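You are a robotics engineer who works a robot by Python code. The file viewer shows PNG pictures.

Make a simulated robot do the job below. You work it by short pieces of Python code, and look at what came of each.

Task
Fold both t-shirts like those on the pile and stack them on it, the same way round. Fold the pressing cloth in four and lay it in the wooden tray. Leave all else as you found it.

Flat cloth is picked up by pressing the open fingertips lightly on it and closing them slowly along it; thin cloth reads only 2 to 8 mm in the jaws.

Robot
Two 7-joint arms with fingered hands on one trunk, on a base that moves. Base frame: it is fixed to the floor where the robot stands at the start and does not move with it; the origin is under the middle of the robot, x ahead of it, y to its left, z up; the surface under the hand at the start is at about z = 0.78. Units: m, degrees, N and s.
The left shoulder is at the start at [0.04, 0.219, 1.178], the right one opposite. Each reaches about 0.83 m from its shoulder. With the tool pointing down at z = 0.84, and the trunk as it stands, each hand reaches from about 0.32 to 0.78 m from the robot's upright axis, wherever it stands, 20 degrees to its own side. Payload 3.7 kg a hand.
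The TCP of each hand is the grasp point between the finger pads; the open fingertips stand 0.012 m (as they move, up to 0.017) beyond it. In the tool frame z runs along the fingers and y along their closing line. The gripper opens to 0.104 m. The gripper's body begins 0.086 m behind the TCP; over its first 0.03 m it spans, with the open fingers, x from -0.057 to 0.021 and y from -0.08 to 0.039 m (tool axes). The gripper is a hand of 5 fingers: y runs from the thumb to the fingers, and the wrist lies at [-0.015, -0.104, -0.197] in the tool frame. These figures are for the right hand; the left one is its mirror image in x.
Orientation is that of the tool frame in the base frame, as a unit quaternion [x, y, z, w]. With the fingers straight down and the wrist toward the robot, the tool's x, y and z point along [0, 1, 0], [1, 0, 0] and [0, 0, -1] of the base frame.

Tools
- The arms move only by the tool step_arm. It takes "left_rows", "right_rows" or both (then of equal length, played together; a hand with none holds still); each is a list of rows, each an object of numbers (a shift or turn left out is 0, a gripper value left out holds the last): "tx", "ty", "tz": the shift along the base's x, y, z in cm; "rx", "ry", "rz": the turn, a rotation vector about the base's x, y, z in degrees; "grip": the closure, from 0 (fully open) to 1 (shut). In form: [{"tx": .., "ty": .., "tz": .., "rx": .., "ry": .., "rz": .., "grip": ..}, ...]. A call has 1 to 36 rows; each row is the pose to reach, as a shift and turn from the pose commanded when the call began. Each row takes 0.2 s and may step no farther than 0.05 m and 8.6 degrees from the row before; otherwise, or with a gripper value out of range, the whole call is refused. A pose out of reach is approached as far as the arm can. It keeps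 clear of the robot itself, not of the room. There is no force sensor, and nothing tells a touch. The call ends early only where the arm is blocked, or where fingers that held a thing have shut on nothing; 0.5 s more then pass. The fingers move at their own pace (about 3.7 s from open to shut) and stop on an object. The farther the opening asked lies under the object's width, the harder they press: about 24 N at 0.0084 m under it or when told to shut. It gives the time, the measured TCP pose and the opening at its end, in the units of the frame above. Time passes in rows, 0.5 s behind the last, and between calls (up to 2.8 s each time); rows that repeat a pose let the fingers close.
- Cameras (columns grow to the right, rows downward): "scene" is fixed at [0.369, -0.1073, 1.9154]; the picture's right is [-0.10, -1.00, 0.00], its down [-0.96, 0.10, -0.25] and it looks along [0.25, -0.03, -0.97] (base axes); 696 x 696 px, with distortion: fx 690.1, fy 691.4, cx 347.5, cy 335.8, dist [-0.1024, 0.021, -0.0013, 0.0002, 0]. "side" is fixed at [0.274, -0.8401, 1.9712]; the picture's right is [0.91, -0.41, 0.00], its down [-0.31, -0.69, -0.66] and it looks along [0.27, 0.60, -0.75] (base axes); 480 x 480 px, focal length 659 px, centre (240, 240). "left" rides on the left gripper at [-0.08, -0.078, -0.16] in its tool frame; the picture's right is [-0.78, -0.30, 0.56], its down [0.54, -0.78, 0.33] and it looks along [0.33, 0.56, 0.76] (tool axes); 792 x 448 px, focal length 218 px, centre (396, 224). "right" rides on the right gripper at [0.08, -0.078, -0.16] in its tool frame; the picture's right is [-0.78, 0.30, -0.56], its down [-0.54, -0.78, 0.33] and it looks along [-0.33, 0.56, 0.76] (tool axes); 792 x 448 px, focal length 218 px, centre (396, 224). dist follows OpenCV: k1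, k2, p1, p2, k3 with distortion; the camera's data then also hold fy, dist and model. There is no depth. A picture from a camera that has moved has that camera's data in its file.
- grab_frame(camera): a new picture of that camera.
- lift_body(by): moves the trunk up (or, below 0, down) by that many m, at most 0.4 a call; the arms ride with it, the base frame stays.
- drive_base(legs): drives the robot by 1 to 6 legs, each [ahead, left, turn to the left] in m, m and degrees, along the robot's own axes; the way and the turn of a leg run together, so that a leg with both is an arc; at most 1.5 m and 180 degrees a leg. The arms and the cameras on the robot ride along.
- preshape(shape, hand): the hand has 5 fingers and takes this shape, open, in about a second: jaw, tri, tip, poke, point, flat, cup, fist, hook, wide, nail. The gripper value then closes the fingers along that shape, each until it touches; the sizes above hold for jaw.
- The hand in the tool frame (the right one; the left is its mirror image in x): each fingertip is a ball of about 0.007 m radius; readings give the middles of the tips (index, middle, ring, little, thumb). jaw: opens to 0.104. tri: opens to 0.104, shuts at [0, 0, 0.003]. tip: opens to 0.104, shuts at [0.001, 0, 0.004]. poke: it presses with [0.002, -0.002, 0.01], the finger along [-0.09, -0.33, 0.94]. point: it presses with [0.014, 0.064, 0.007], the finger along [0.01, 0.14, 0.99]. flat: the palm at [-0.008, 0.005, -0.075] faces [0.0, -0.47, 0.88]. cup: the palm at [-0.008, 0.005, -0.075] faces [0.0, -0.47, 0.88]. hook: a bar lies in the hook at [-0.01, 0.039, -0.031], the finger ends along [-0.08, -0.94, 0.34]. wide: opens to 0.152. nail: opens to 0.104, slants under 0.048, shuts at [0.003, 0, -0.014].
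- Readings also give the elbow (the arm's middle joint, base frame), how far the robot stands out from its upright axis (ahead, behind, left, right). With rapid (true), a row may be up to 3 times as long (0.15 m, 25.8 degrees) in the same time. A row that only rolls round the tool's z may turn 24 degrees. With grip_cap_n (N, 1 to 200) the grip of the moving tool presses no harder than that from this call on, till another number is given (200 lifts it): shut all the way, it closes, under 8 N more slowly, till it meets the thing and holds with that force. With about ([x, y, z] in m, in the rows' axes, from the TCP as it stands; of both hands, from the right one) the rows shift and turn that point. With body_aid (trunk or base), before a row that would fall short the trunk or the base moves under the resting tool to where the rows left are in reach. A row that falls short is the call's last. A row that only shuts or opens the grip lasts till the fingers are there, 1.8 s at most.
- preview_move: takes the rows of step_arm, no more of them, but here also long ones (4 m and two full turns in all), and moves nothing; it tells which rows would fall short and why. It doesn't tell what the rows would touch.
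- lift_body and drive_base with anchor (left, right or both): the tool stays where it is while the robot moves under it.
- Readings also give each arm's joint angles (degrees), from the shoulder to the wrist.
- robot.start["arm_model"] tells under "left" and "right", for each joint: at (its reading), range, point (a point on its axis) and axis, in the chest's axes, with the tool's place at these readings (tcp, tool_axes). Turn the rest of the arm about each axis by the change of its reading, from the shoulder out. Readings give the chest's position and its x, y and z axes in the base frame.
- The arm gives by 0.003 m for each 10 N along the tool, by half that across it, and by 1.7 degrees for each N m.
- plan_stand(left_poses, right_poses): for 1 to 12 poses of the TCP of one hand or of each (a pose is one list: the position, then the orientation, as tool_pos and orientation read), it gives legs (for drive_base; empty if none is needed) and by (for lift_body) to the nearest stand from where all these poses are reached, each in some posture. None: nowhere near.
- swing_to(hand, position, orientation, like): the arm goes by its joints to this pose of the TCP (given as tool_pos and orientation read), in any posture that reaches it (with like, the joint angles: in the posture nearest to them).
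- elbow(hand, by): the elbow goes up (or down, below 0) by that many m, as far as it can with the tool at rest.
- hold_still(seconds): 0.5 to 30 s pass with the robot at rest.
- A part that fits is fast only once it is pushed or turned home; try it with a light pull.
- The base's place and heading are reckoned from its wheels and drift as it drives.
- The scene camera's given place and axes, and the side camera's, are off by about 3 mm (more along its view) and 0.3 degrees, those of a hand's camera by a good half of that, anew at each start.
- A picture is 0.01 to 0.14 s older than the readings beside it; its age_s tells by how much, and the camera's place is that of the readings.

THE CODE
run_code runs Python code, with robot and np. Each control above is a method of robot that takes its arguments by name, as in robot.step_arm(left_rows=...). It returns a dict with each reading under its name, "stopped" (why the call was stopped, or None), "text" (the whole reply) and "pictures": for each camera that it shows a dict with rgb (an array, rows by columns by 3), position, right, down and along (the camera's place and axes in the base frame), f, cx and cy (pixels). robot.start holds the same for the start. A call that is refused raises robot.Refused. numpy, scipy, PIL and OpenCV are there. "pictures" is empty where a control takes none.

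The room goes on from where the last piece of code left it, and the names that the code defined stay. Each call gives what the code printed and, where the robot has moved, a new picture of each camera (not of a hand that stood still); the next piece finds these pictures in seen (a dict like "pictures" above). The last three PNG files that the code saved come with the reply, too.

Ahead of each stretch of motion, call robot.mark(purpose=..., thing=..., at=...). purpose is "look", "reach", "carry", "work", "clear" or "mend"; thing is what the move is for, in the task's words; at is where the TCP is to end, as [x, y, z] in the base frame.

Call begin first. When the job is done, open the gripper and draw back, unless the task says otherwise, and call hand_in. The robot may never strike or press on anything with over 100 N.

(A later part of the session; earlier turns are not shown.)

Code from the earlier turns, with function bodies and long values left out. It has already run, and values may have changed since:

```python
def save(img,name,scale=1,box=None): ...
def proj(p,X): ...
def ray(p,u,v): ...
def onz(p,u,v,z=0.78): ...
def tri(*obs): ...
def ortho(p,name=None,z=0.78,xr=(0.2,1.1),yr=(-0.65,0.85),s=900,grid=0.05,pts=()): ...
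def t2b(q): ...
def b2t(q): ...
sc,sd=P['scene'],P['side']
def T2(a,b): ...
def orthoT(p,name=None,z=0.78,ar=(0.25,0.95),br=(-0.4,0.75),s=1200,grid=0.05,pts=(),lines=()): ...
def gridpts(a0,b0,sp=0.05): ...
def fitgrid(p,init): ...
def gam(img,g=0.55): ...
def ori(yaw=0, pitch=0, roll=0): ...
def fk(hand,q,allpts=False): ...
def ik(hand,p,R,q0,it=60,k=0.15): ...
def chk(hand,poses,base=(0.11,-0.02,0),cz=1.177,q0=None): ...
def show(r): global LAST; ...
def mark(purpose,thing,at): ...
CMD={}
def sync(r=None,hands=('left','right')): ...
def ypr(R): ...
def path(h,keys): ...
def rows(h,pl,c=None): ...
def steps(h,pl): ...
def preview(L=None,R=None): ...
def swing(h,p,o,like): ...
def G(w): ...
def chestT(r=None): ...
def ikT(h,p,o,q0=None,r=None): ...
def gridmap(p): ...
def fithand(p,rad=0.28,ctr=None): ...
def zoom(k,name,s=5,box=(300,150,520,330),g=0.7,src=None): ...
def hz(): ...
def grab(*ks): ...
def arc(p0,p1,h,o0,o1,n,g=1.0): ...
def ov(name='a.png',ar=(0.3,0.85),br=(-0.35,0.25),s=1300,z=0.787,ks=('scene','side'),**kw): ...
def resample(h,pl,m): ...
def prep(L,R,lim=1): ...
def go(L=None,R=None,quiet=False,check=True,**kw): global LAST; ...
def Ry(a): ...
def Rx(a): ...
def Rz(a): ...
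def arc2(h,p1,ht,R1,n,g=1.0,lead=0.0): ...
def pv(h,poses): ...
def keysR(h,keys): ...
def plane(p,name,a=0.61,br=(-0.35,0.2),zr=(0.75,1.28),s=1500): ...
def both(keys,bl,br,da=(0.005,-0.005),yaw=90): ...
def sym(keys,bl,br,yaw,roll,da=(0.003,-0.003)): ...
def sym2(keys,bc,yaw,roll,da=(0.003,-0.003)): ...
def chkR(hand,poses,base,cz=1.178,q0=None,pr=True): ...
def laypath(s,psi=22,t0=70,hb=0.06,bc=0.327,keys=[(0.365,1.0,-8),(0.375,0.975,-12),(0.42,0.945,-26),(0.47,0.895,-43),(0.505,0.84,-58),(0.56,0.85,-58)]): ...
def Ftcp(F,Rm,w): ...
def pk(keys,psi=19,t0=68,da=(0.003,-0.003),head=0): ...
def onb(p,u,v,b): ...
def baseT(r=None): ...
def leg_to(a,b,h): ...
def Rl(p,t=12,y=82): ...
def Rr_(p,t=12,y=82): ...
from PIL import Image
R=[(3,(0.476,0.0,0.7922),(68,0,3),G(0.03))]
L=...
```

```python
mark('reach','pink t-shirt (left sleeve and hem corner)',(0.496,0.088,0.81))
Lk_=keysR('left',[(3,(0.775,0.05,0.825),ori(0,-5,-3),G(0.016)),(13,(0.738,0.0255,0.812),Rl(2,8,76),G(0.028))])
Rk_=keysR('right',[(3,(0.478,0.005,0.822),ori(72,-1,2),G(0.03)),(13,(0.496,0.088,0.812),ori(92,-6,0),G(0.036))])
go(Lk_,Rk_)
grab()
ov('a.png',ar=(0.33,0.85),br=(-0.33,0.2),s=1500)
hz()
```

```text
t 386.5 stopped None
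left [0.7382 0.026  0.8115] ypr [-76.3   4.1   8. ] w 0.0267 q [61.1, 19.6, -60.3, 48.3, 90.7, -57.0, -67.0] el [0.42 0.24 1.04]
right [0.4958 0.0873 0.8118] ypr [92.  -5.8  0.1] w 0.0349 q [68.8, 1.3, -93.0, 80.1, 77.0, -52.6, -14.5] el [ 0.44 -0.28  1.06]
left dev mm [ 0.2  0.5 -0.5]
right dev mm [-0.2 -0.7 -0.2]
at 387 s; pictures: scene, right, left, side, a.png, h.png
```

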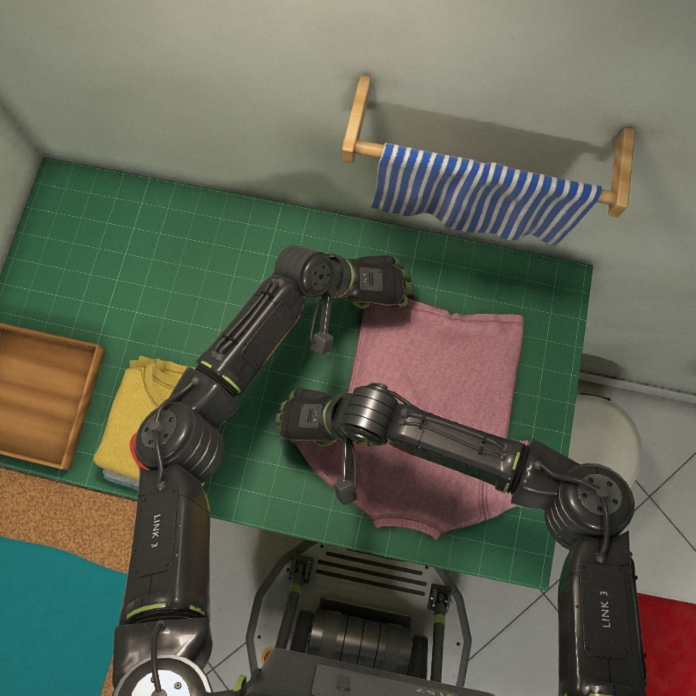

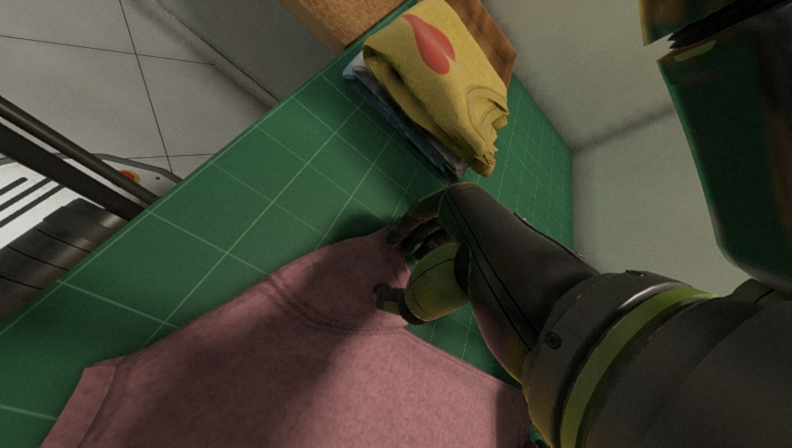

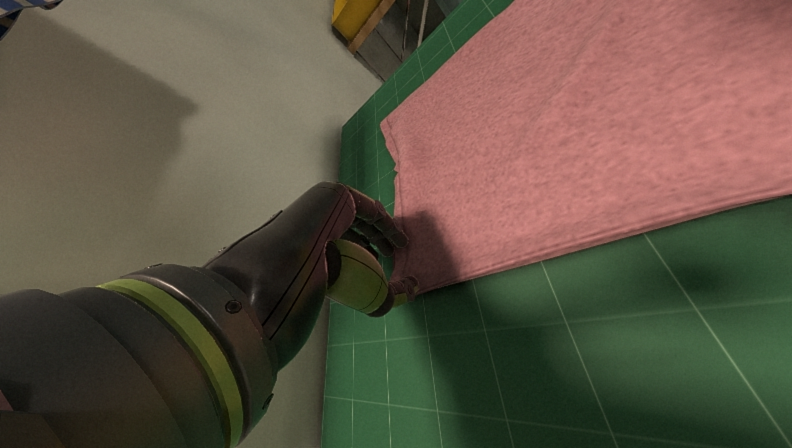

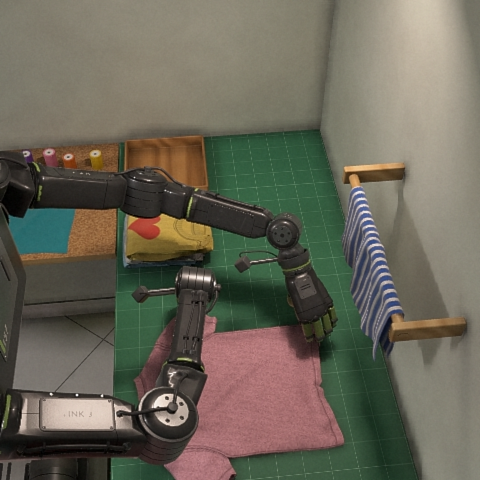

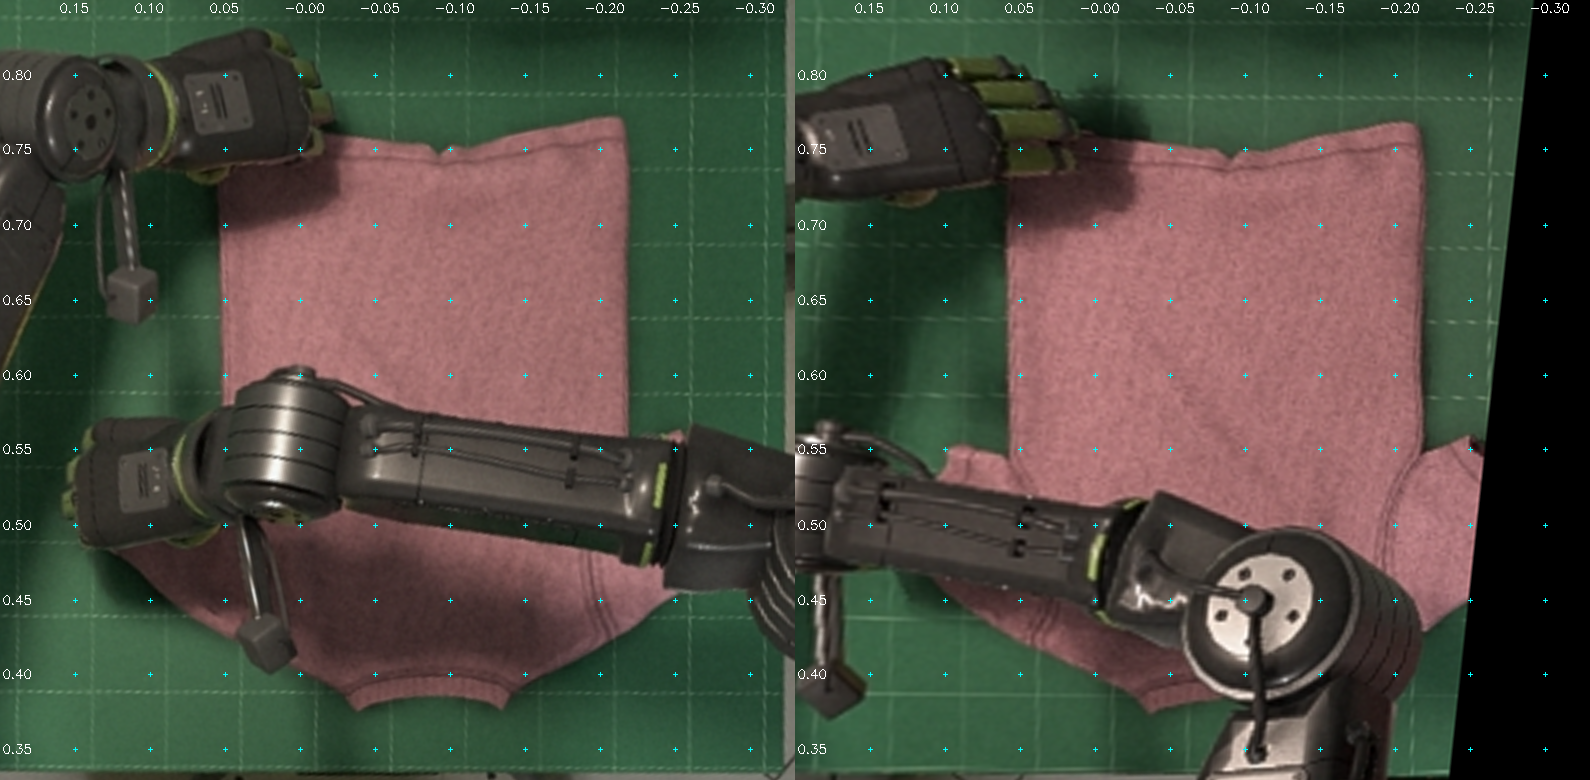

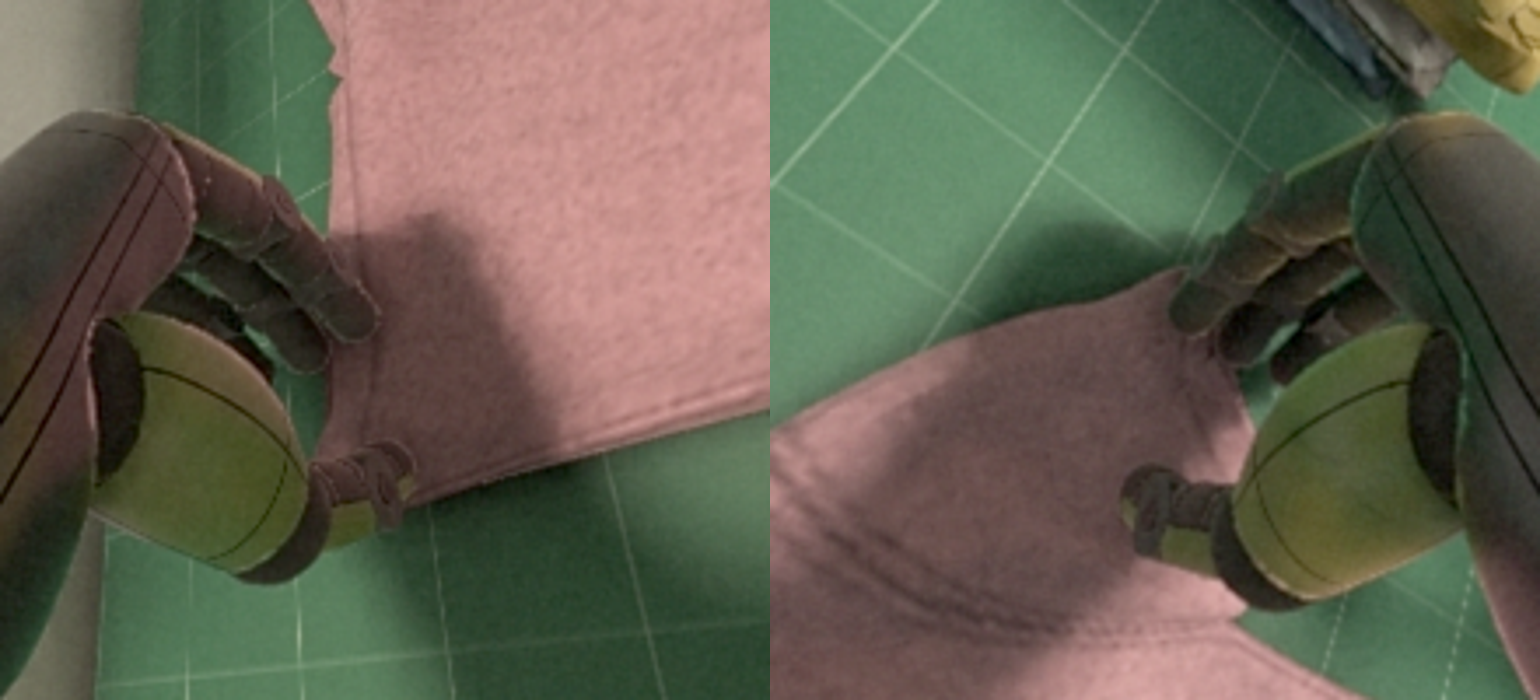

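```python
def tips(h,p,Rm,w):
    s=1 if h=='right' else -1; y=w/2+0.007
    return [np.array(p)+Rm@np.array(v) for v in ([s*0.006,y,0.004],[-s*0.011,y,0.004],[-s*0.027,y,0],[0,-y-0.001,0.003])]
def land(h,p=None,Rm=None,w=None,z=0.787,half=0.07,s=5000):
    p=CMD[h]['p'] if p is None else np.array(p); Rm=CMD[h]['R'] if Rm is None else Rm; w=(1-CMD[h]['g'])*0.104 if w is None else w
    T=tips(h,p,Rm,w); pic=dict(seen[h]); pic['rgb']=gam(pic['rgb'],.65)
    orthoT(pic,'tmp.bmp',z=z,ar=(p[0]-half,p[0]+half),br=(p[1]-half,p[1]+half),s=s,grid=0.02,pts=[t[:2] for t in T]); print(h,np.round(T,3).tolist())
    return np.array(Image.open('tmp.bmp'))[:int(2*half*s)-2,:int(2*half*s)-2]
Image.fromarray(np.hstack([land('left'),land('right')])).save('t.png')
```

```text
left [[0.738, 0.004, 0.809], [0.754, 0.008, 0.811], [0.769, 0.012, 0.817], [0.733, 0.047, 0.808]]
right [[0.489, 0.112, 0.805], [0.506, 0.113, 0.805], [0.522, 0.114, 0.809], [0.497, 0.062, 0.812]]
at 387 s; pictures: t.png
```

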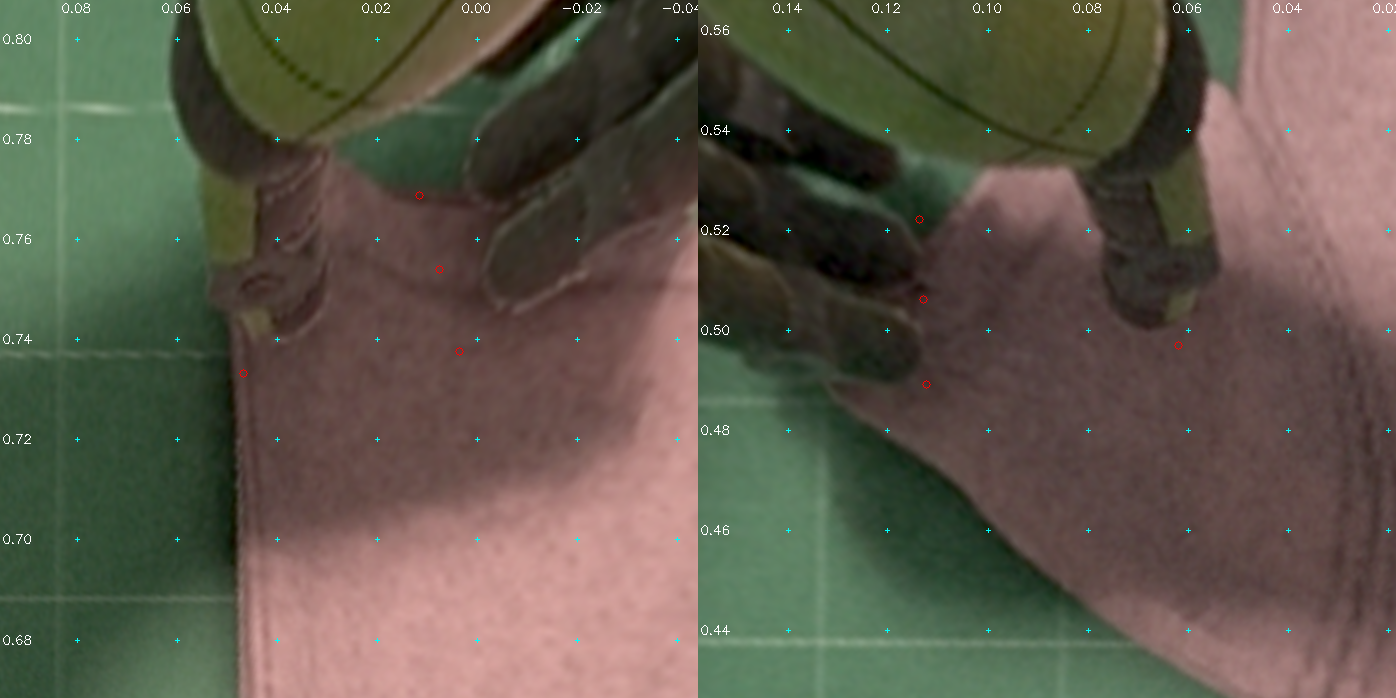

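```python
mark('reach','pink t-shirt (left sleeve and hem corner)',(0.497,0.078,0.7935))
Lk_=keysR('left',[(3,(0.739,0.0255,0.7935),Rl(1,8,76),G(0.028)),(4,(0.739,0.0255,0.7932),Rl(1,8,76),G(0.028)),(12,(0.741,0.0165,0.7935),Rl(1,8,76),1.0),(14,(0.741,0.0165,0.7935),Rl(1,8,76),1.0)])
Rk_=keysR('right',[(3,(0.498,0.089,0.794),ori(92,-5,0),G(0.036)),(4,(0.498,0.089,0.7935),ori(92,-5,0),G(0.036)),(12,(0.498,0.078,0.7935),ori(92,-12,0),1.0),(14,(0.498,0.078,0.7935),ori(92,-12,0),1.0)])
go(Lk_,Rk_,grip_cap_n=10)
grab()
hz()
```

```text
t 389.8 stopped None
left [0.7414 0.0158 0.7975] ypr [-76.2   3.4   7.8] w 0.0055 q [61.2, 16.1, -60.3, 43.0, 90.2, -56.3, -69.3] el [0.43 0.22 1.04]
right [0.4983 0.0781 0.795 ] ypr [ 92.2 -11.8   0. ] w 0.0 q [68.2, -1.5, -93.7, 75.8, 75.8, -57.4, -15.2] el [ 0.44 -0.27  1.06]
left dev mm [ 0.4 -0.7  4. ]
right dev mm [0.3 0.1 1.5]
at 390 s; pictures: scene, right, left, side, h.png
```

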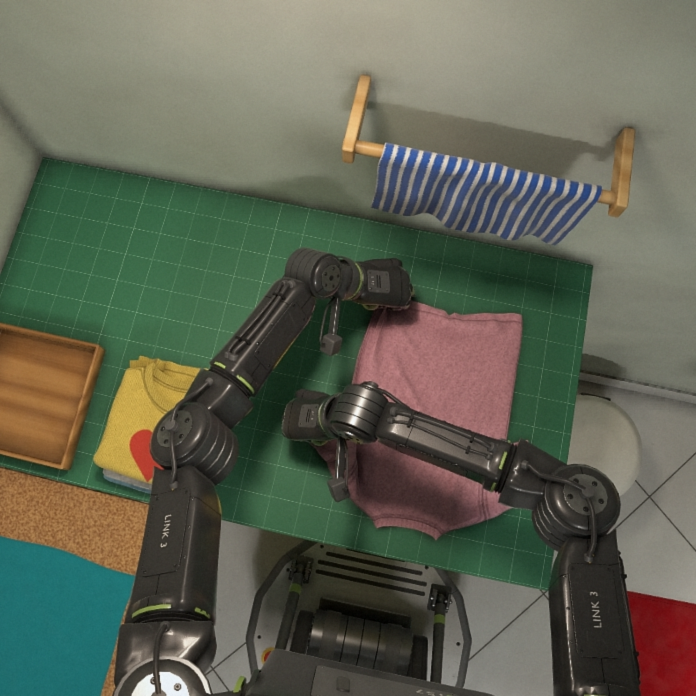

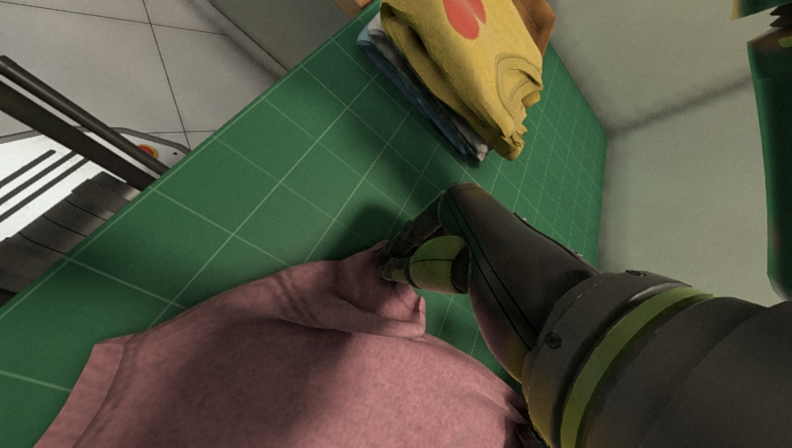

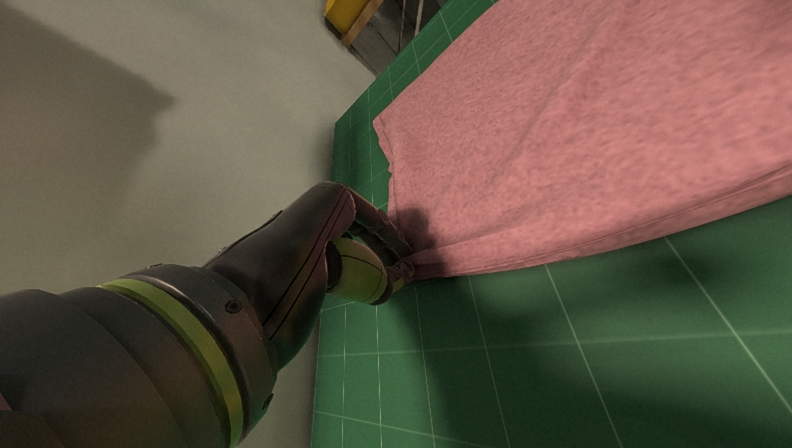

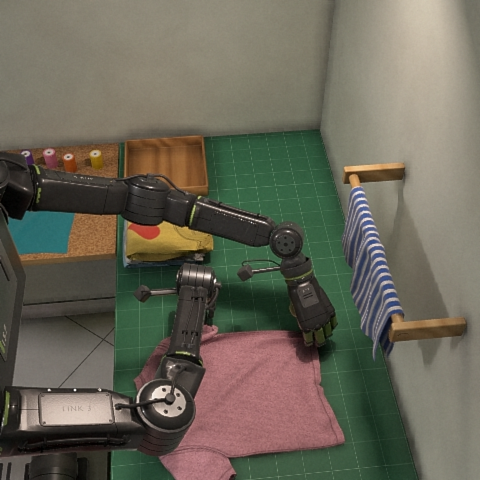

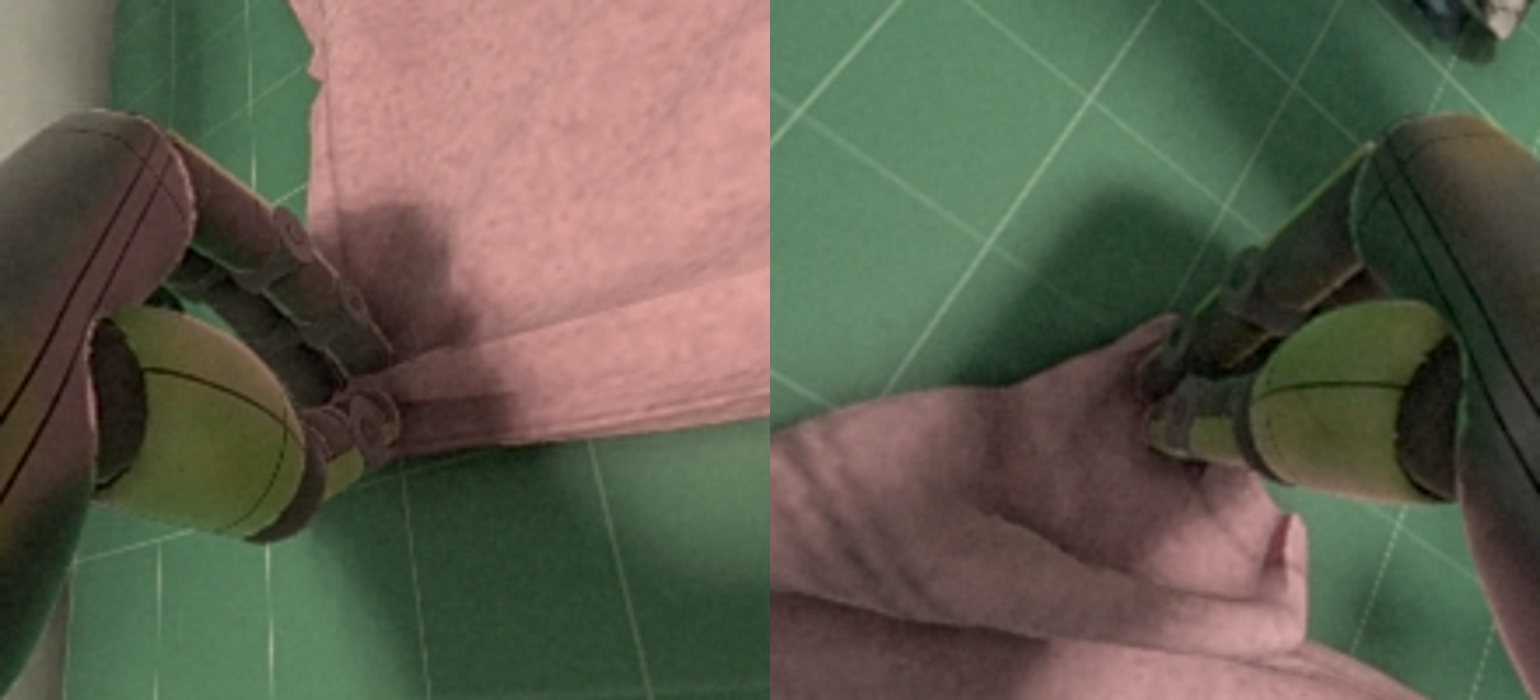

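```python
mark('mend','pink t-shirt (left sleeve)',(0.498,0.08,0.7918))
Rk_=keysR('right',[(7,(0.498,0.091,0.7965),ori(92,-12,0),G(0.036)),(8,(0.498,0.091,0.7965),ori(92,-11,0),G(0.036)),(11,(0.498,0.089,0.7915),ori(92,1,0),G(0.036))])
go(None,Rk_,grip_cap_n=10)
grab('right')
Image.fromarray(land('right')).save('t.png')
zoom('right','r.png',4,(250,150,520,380))
```

```text
t 393.1 stopped None
left [0.7416 0.0158 0.7976] ypr [-76.2   3.4   7.9] w 0.005 q [61.2, 16.0, -60.3, 42.9, 90.2, -56.3, -69.4] el [0.43 0.22 1.04]
right [0.4988 0.0885 0.7943] ypr [92.1  1.2 -0.2] w 0.0356 q [62.8, 4.5, -89.7, 79.8, 76.2, -47.1, -21.2] el [ 0.43 -0.3   1.03]
right dev mm [ 0.8 -0.5  2.8]
right [[0.491, 0.114, 0.788], [0.508, 0.114, 0.788], [0.524, 0.115, 0.792], [0.499, 0.063, 0.788]]
at 393 s; pictures: scene, right, side, t.png, r.png
```

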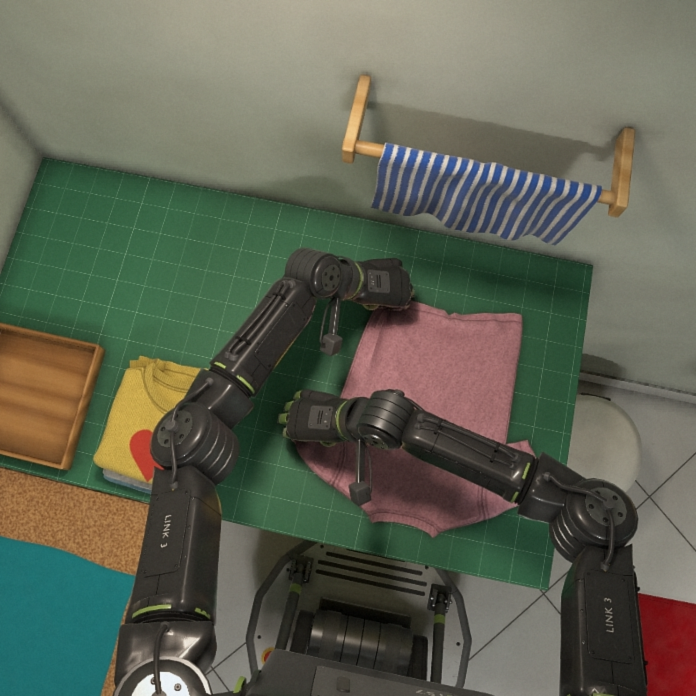

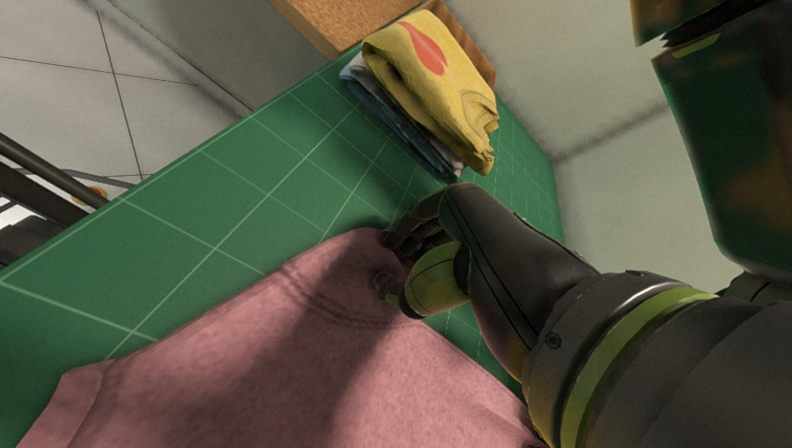

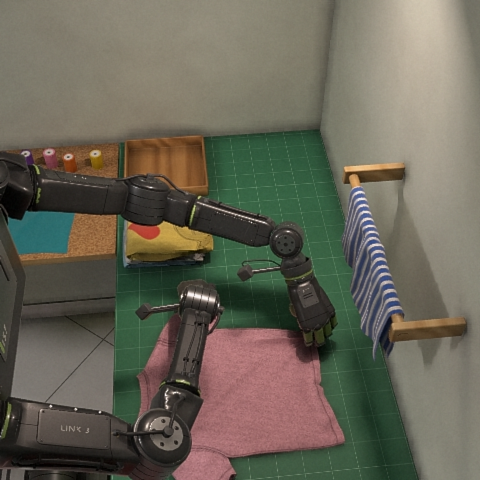

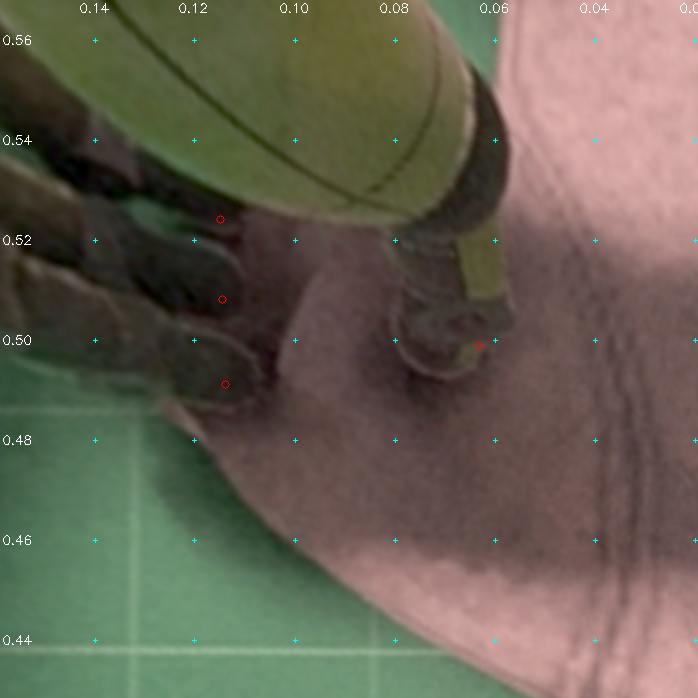

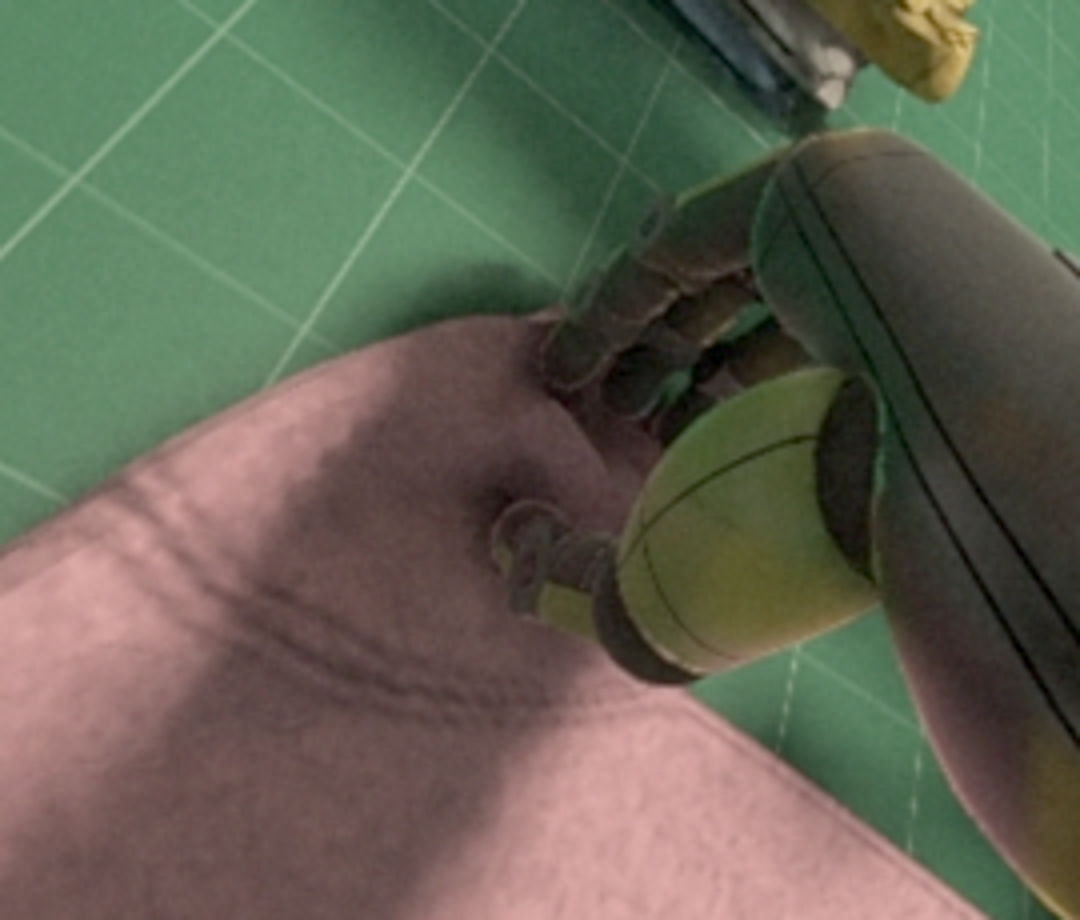

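```python
Rk_=keysR('right',[(8,(0.498,0.076,0.792),ori(92,-1,0),1.0),(10,(0.498,0.076,0.792),ori(92,-1,0),1.0)])
go(None,Rk_,grip_cap_n=10)
grab()
zoom('right','r.png',4,(250,150,520,380))
ov('a.png',ar=(0.33,0.85),br=(-0.33,0.2),s=1500)
```

```text
t 395.9 stopped None
left [0.7416 0.0157 0.7975] ypr [-76.2   3.4   7.8] w 0.005 q [61.2, 16.1, -60.3, 42.9, 90.2, -56.3, -69.3] el [0.43 0.22 1.04]
right [0.4981 0.0755 0.7942] ypr [92.2 -0.6 -0.1] w 0.0099 q [63.4, 5.9, -90.1, 81.6, 75.8, -48.5, -20.2] el [ 0.43 -0.31  1.03]
right dev mm [ 0.1 -0.5  2.2]
at 396 s; pictures: scene, right, side, r.png, a.png
```

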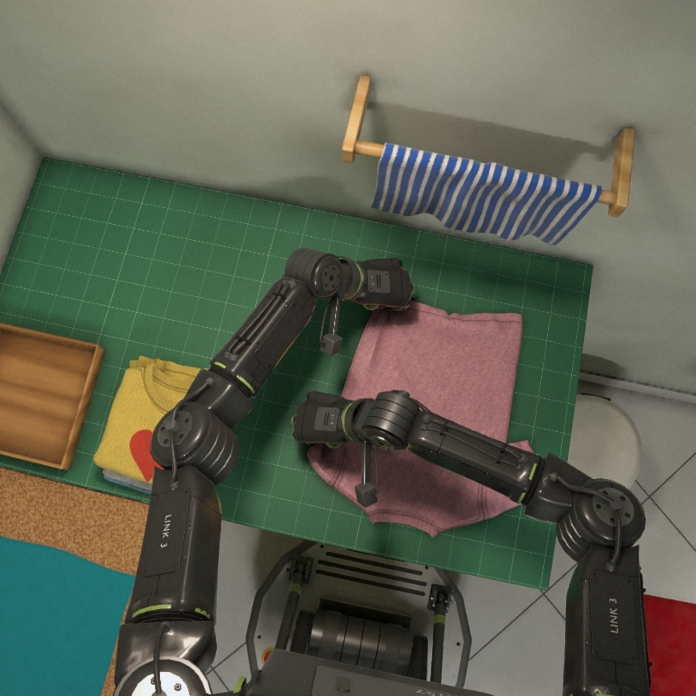

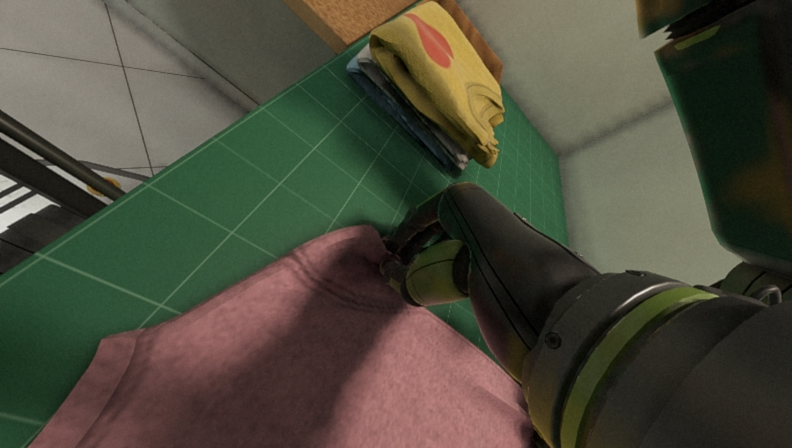

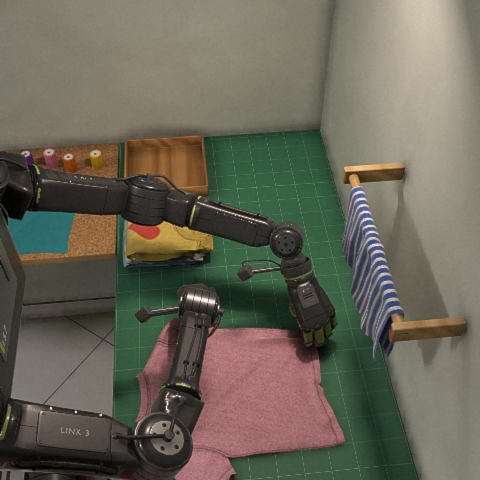

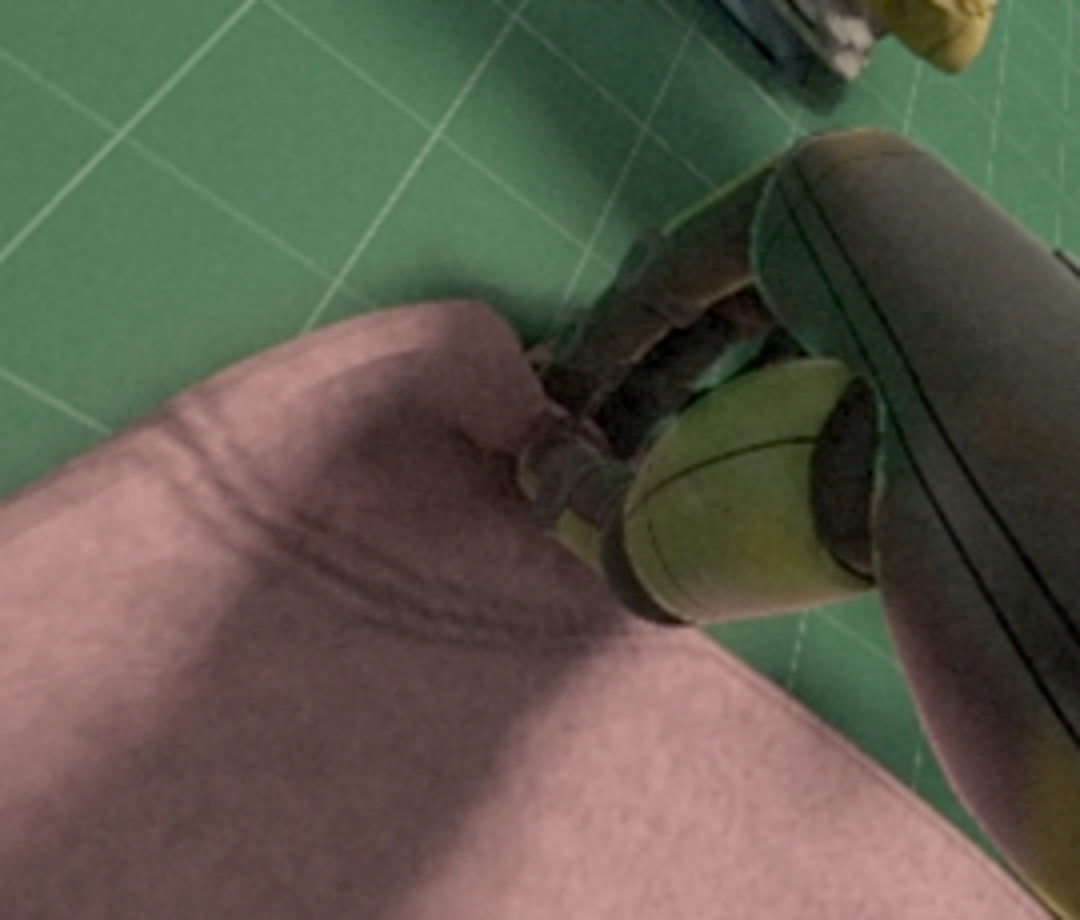

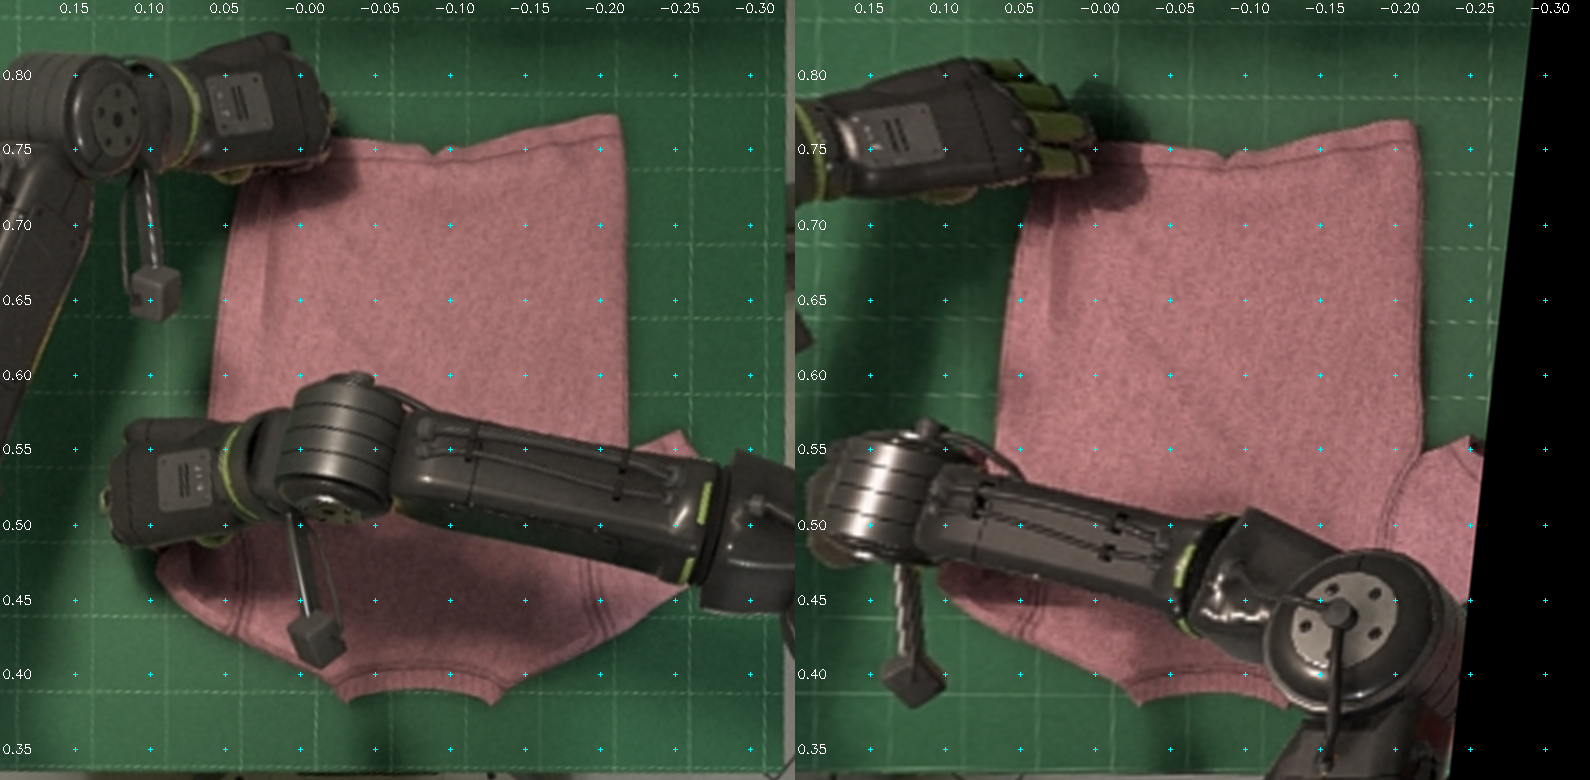

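```python
mark('work','pink t-shirt (fold left side)',(0.498,-0.058,0.811))
La=arc2('left',(0.743,-0.019,0.807),0.013,Rl(-8,8,76),14)
Ra=arc2('right',(0.498,-0.058,0.811),0.04,ori(92,22,0),14)
go(La,Ra,grip_cap_n=10)
grab()
ov('a.png',ar=(0.33,0.85),br=(-0.33,0.2),s=1500)
hz()
```

```text
t 400.1 stopped None
left [ 0.7435 -0.0193  0.8065] ypr [-75.1  -5.9   7.7] w 0.0036 q [67.2, 9.3, -68.9, 39.4, 84.2, -57.9, -57.8] el [0.44 0.18 1.06]
right [ 0.4978 -0.0585  0.8107] ypr [92.  21.9  0.1] w 0.0069 q [47.4, 36.2, -73.9, 97.2, 103.2, -40.4, -59.4] el [ 0.35 -0.46  1.  ]
left dev mm [ 0.5 -0.3 -0.5]
right dev mm [-0.2 -0.5 -0.3]
at 400 s; pictures: scene, right, left, side, a.png, h.png
```

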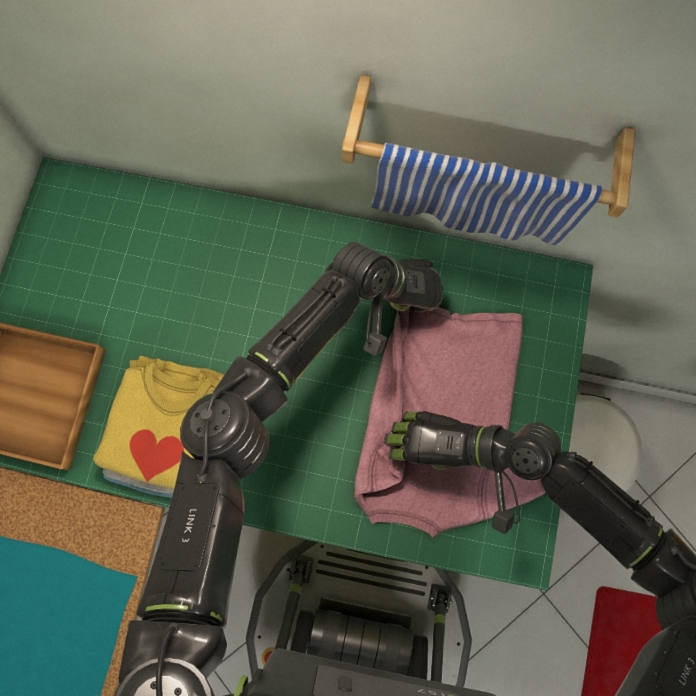

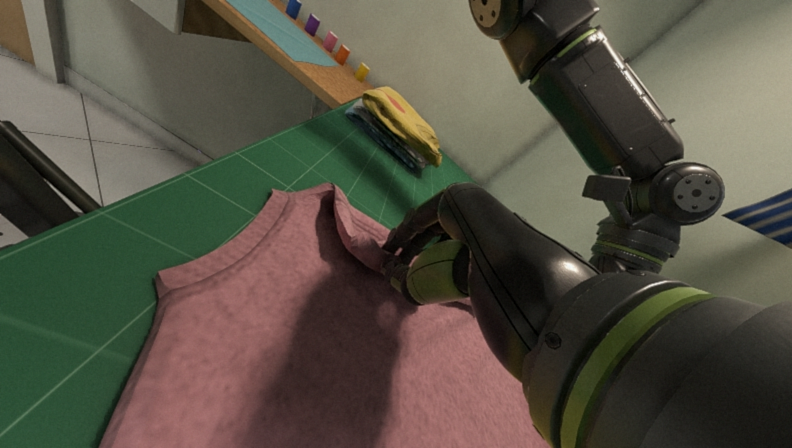

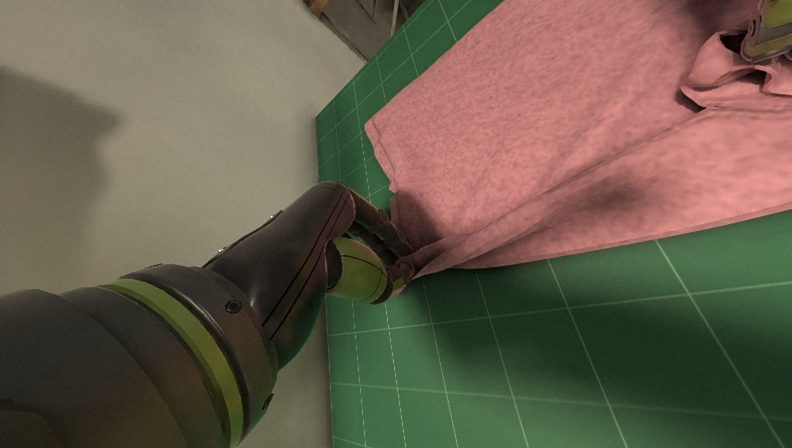

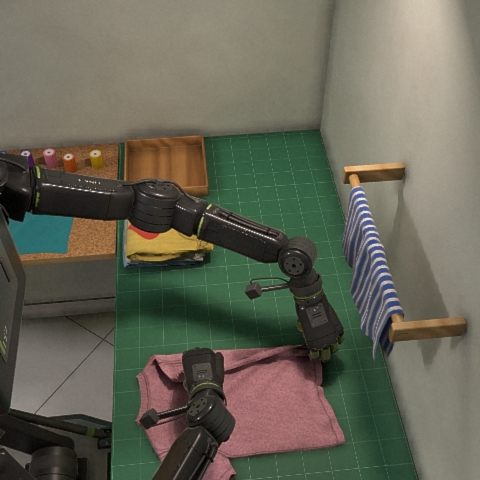

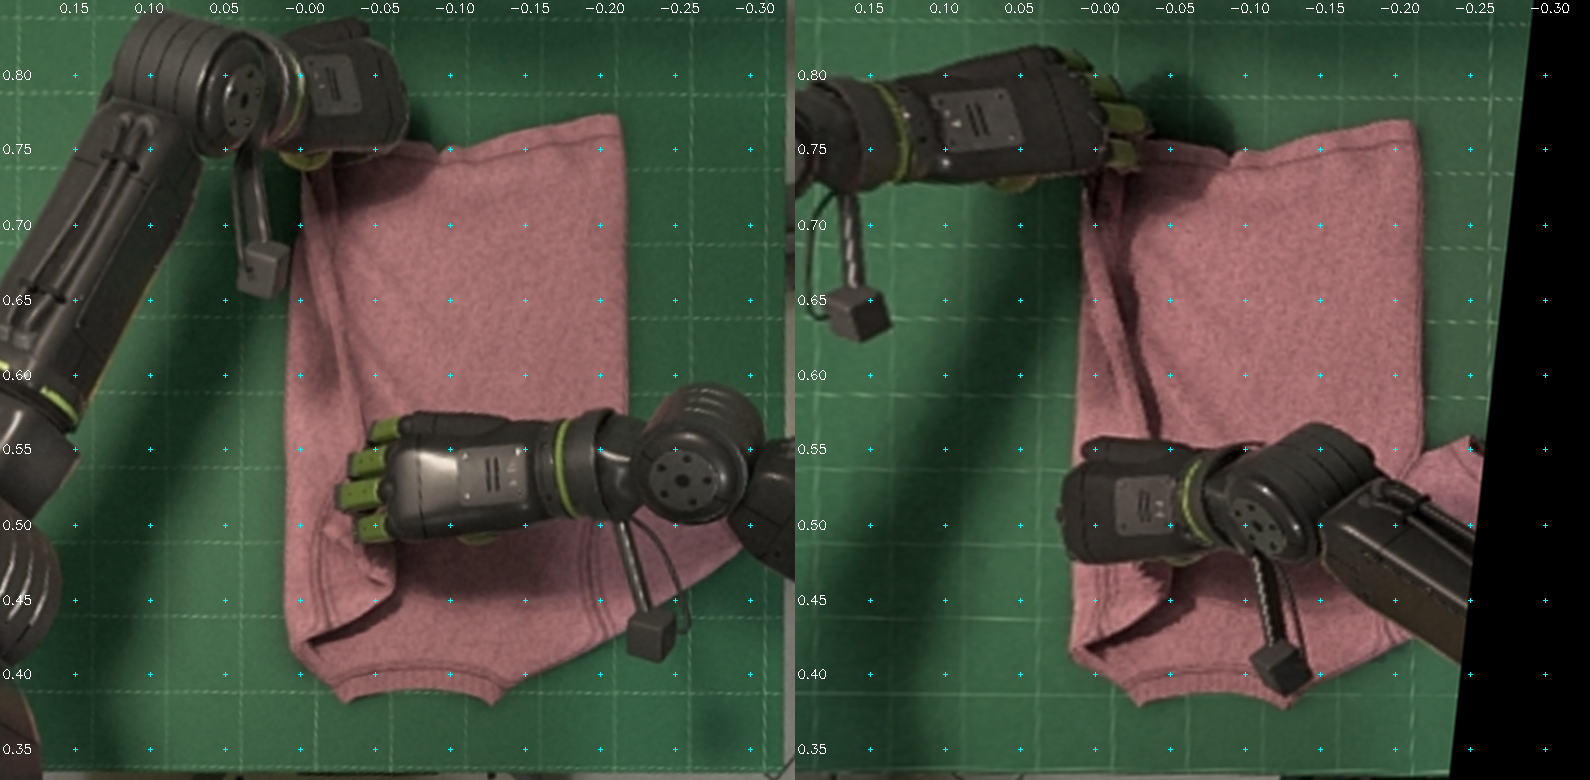

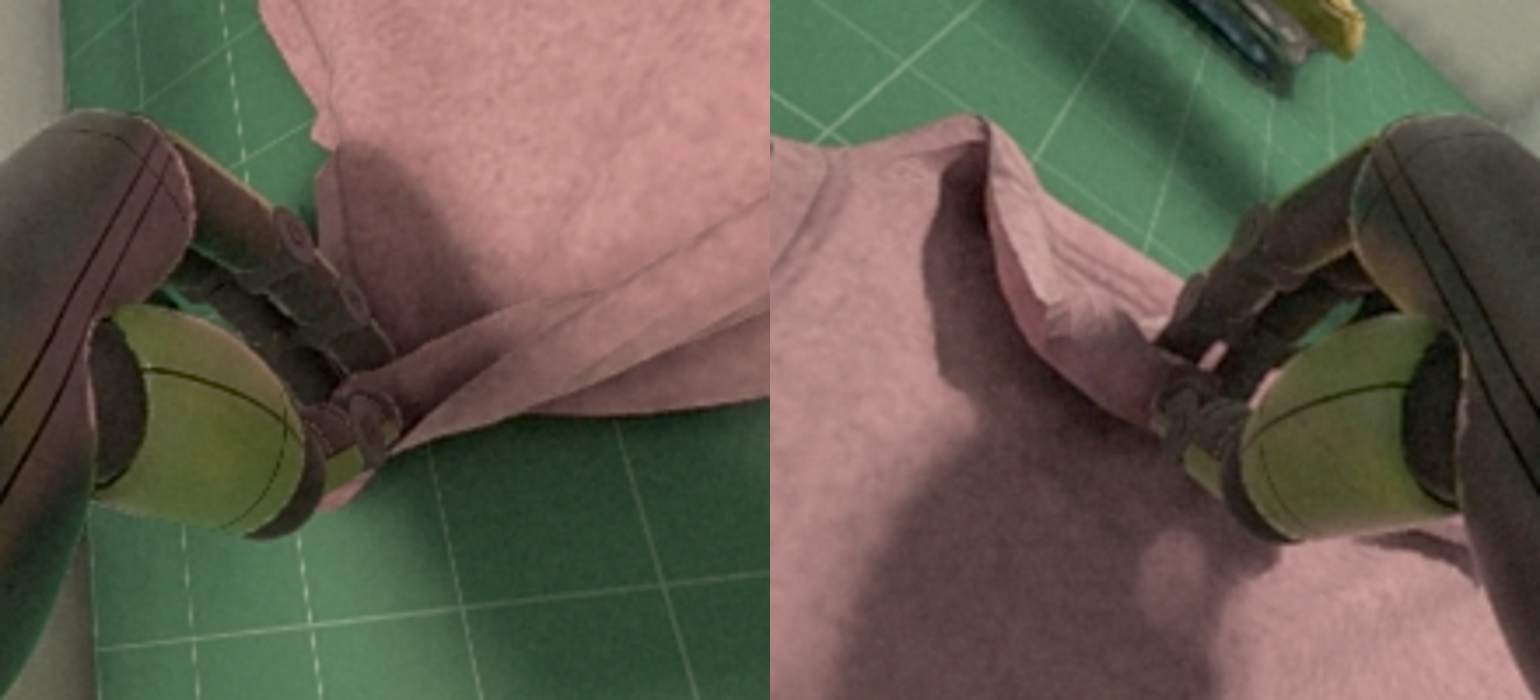

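```python
mark('work','pink t-shirt (fold left side)',(0.498,-0.125,0.81))
Rk_=keysR('right',[(2,(0.498,-0.066,0.808),ori(92,18,0),1.0),(6,(0.498,-0.078,0.808),ori(92,6,0),G(0.022)),(8,(0.498,-0.088,0.808),ori(92,-4,0),G(0.022)),(13,(0.498,-0.128,0.808),ori(92,-6,0),G(0.022)),(16,(0.5,-0.145,0.835),ori(88,-4,0),G(0.022))])
Lk_=keysR('left',[(2,(0.743,-0.016,0.805),Rl(-6,8,76),1.0),(6,(0.745,-0.019,0.808),Rl(4,8,76),G(0.018)),(8,(0.746,-0.025,0.808),Rl(8,8,76),G(0.018)),(13,(0.748,-0.056,0.808),Rl(10,8,76),G(0.018)),(16,(0.74,-0.065,0.835),Rl(8,8,76),G(0.018))])
go(Lk_,Rk_,grip_cap_n=10)
grab()
ov('a.png',ar=(0.33,0.85),br=(-0.33,0.2),s=1500)
hz()
```

```text
t 404.0 stopped None
left [ 0.7403 -0.065   0.8344] ypr [-77.4   9.8   8. ] w 0.0169 q [62.2, 11.8, -60.1, 47.0, 90.7, -53.1, -63.8] el [0.43 0.19 1.04]
right [ 0.4995 -0.1454  0.8349] ypr [88.2 -3.7  0.1] w 0.0221 q [65.7, 42.9, -85.6, 108.4, 84.1, -53.7, -28.0] el [ 0.37 -0.49  1.08]
left dev mm [ 0.3  0.  -0.6]
right dev mm [-0.5 -0.4 -0.1]
at 404 s; pictures: scene, right, left, side, a.png, h.png
```

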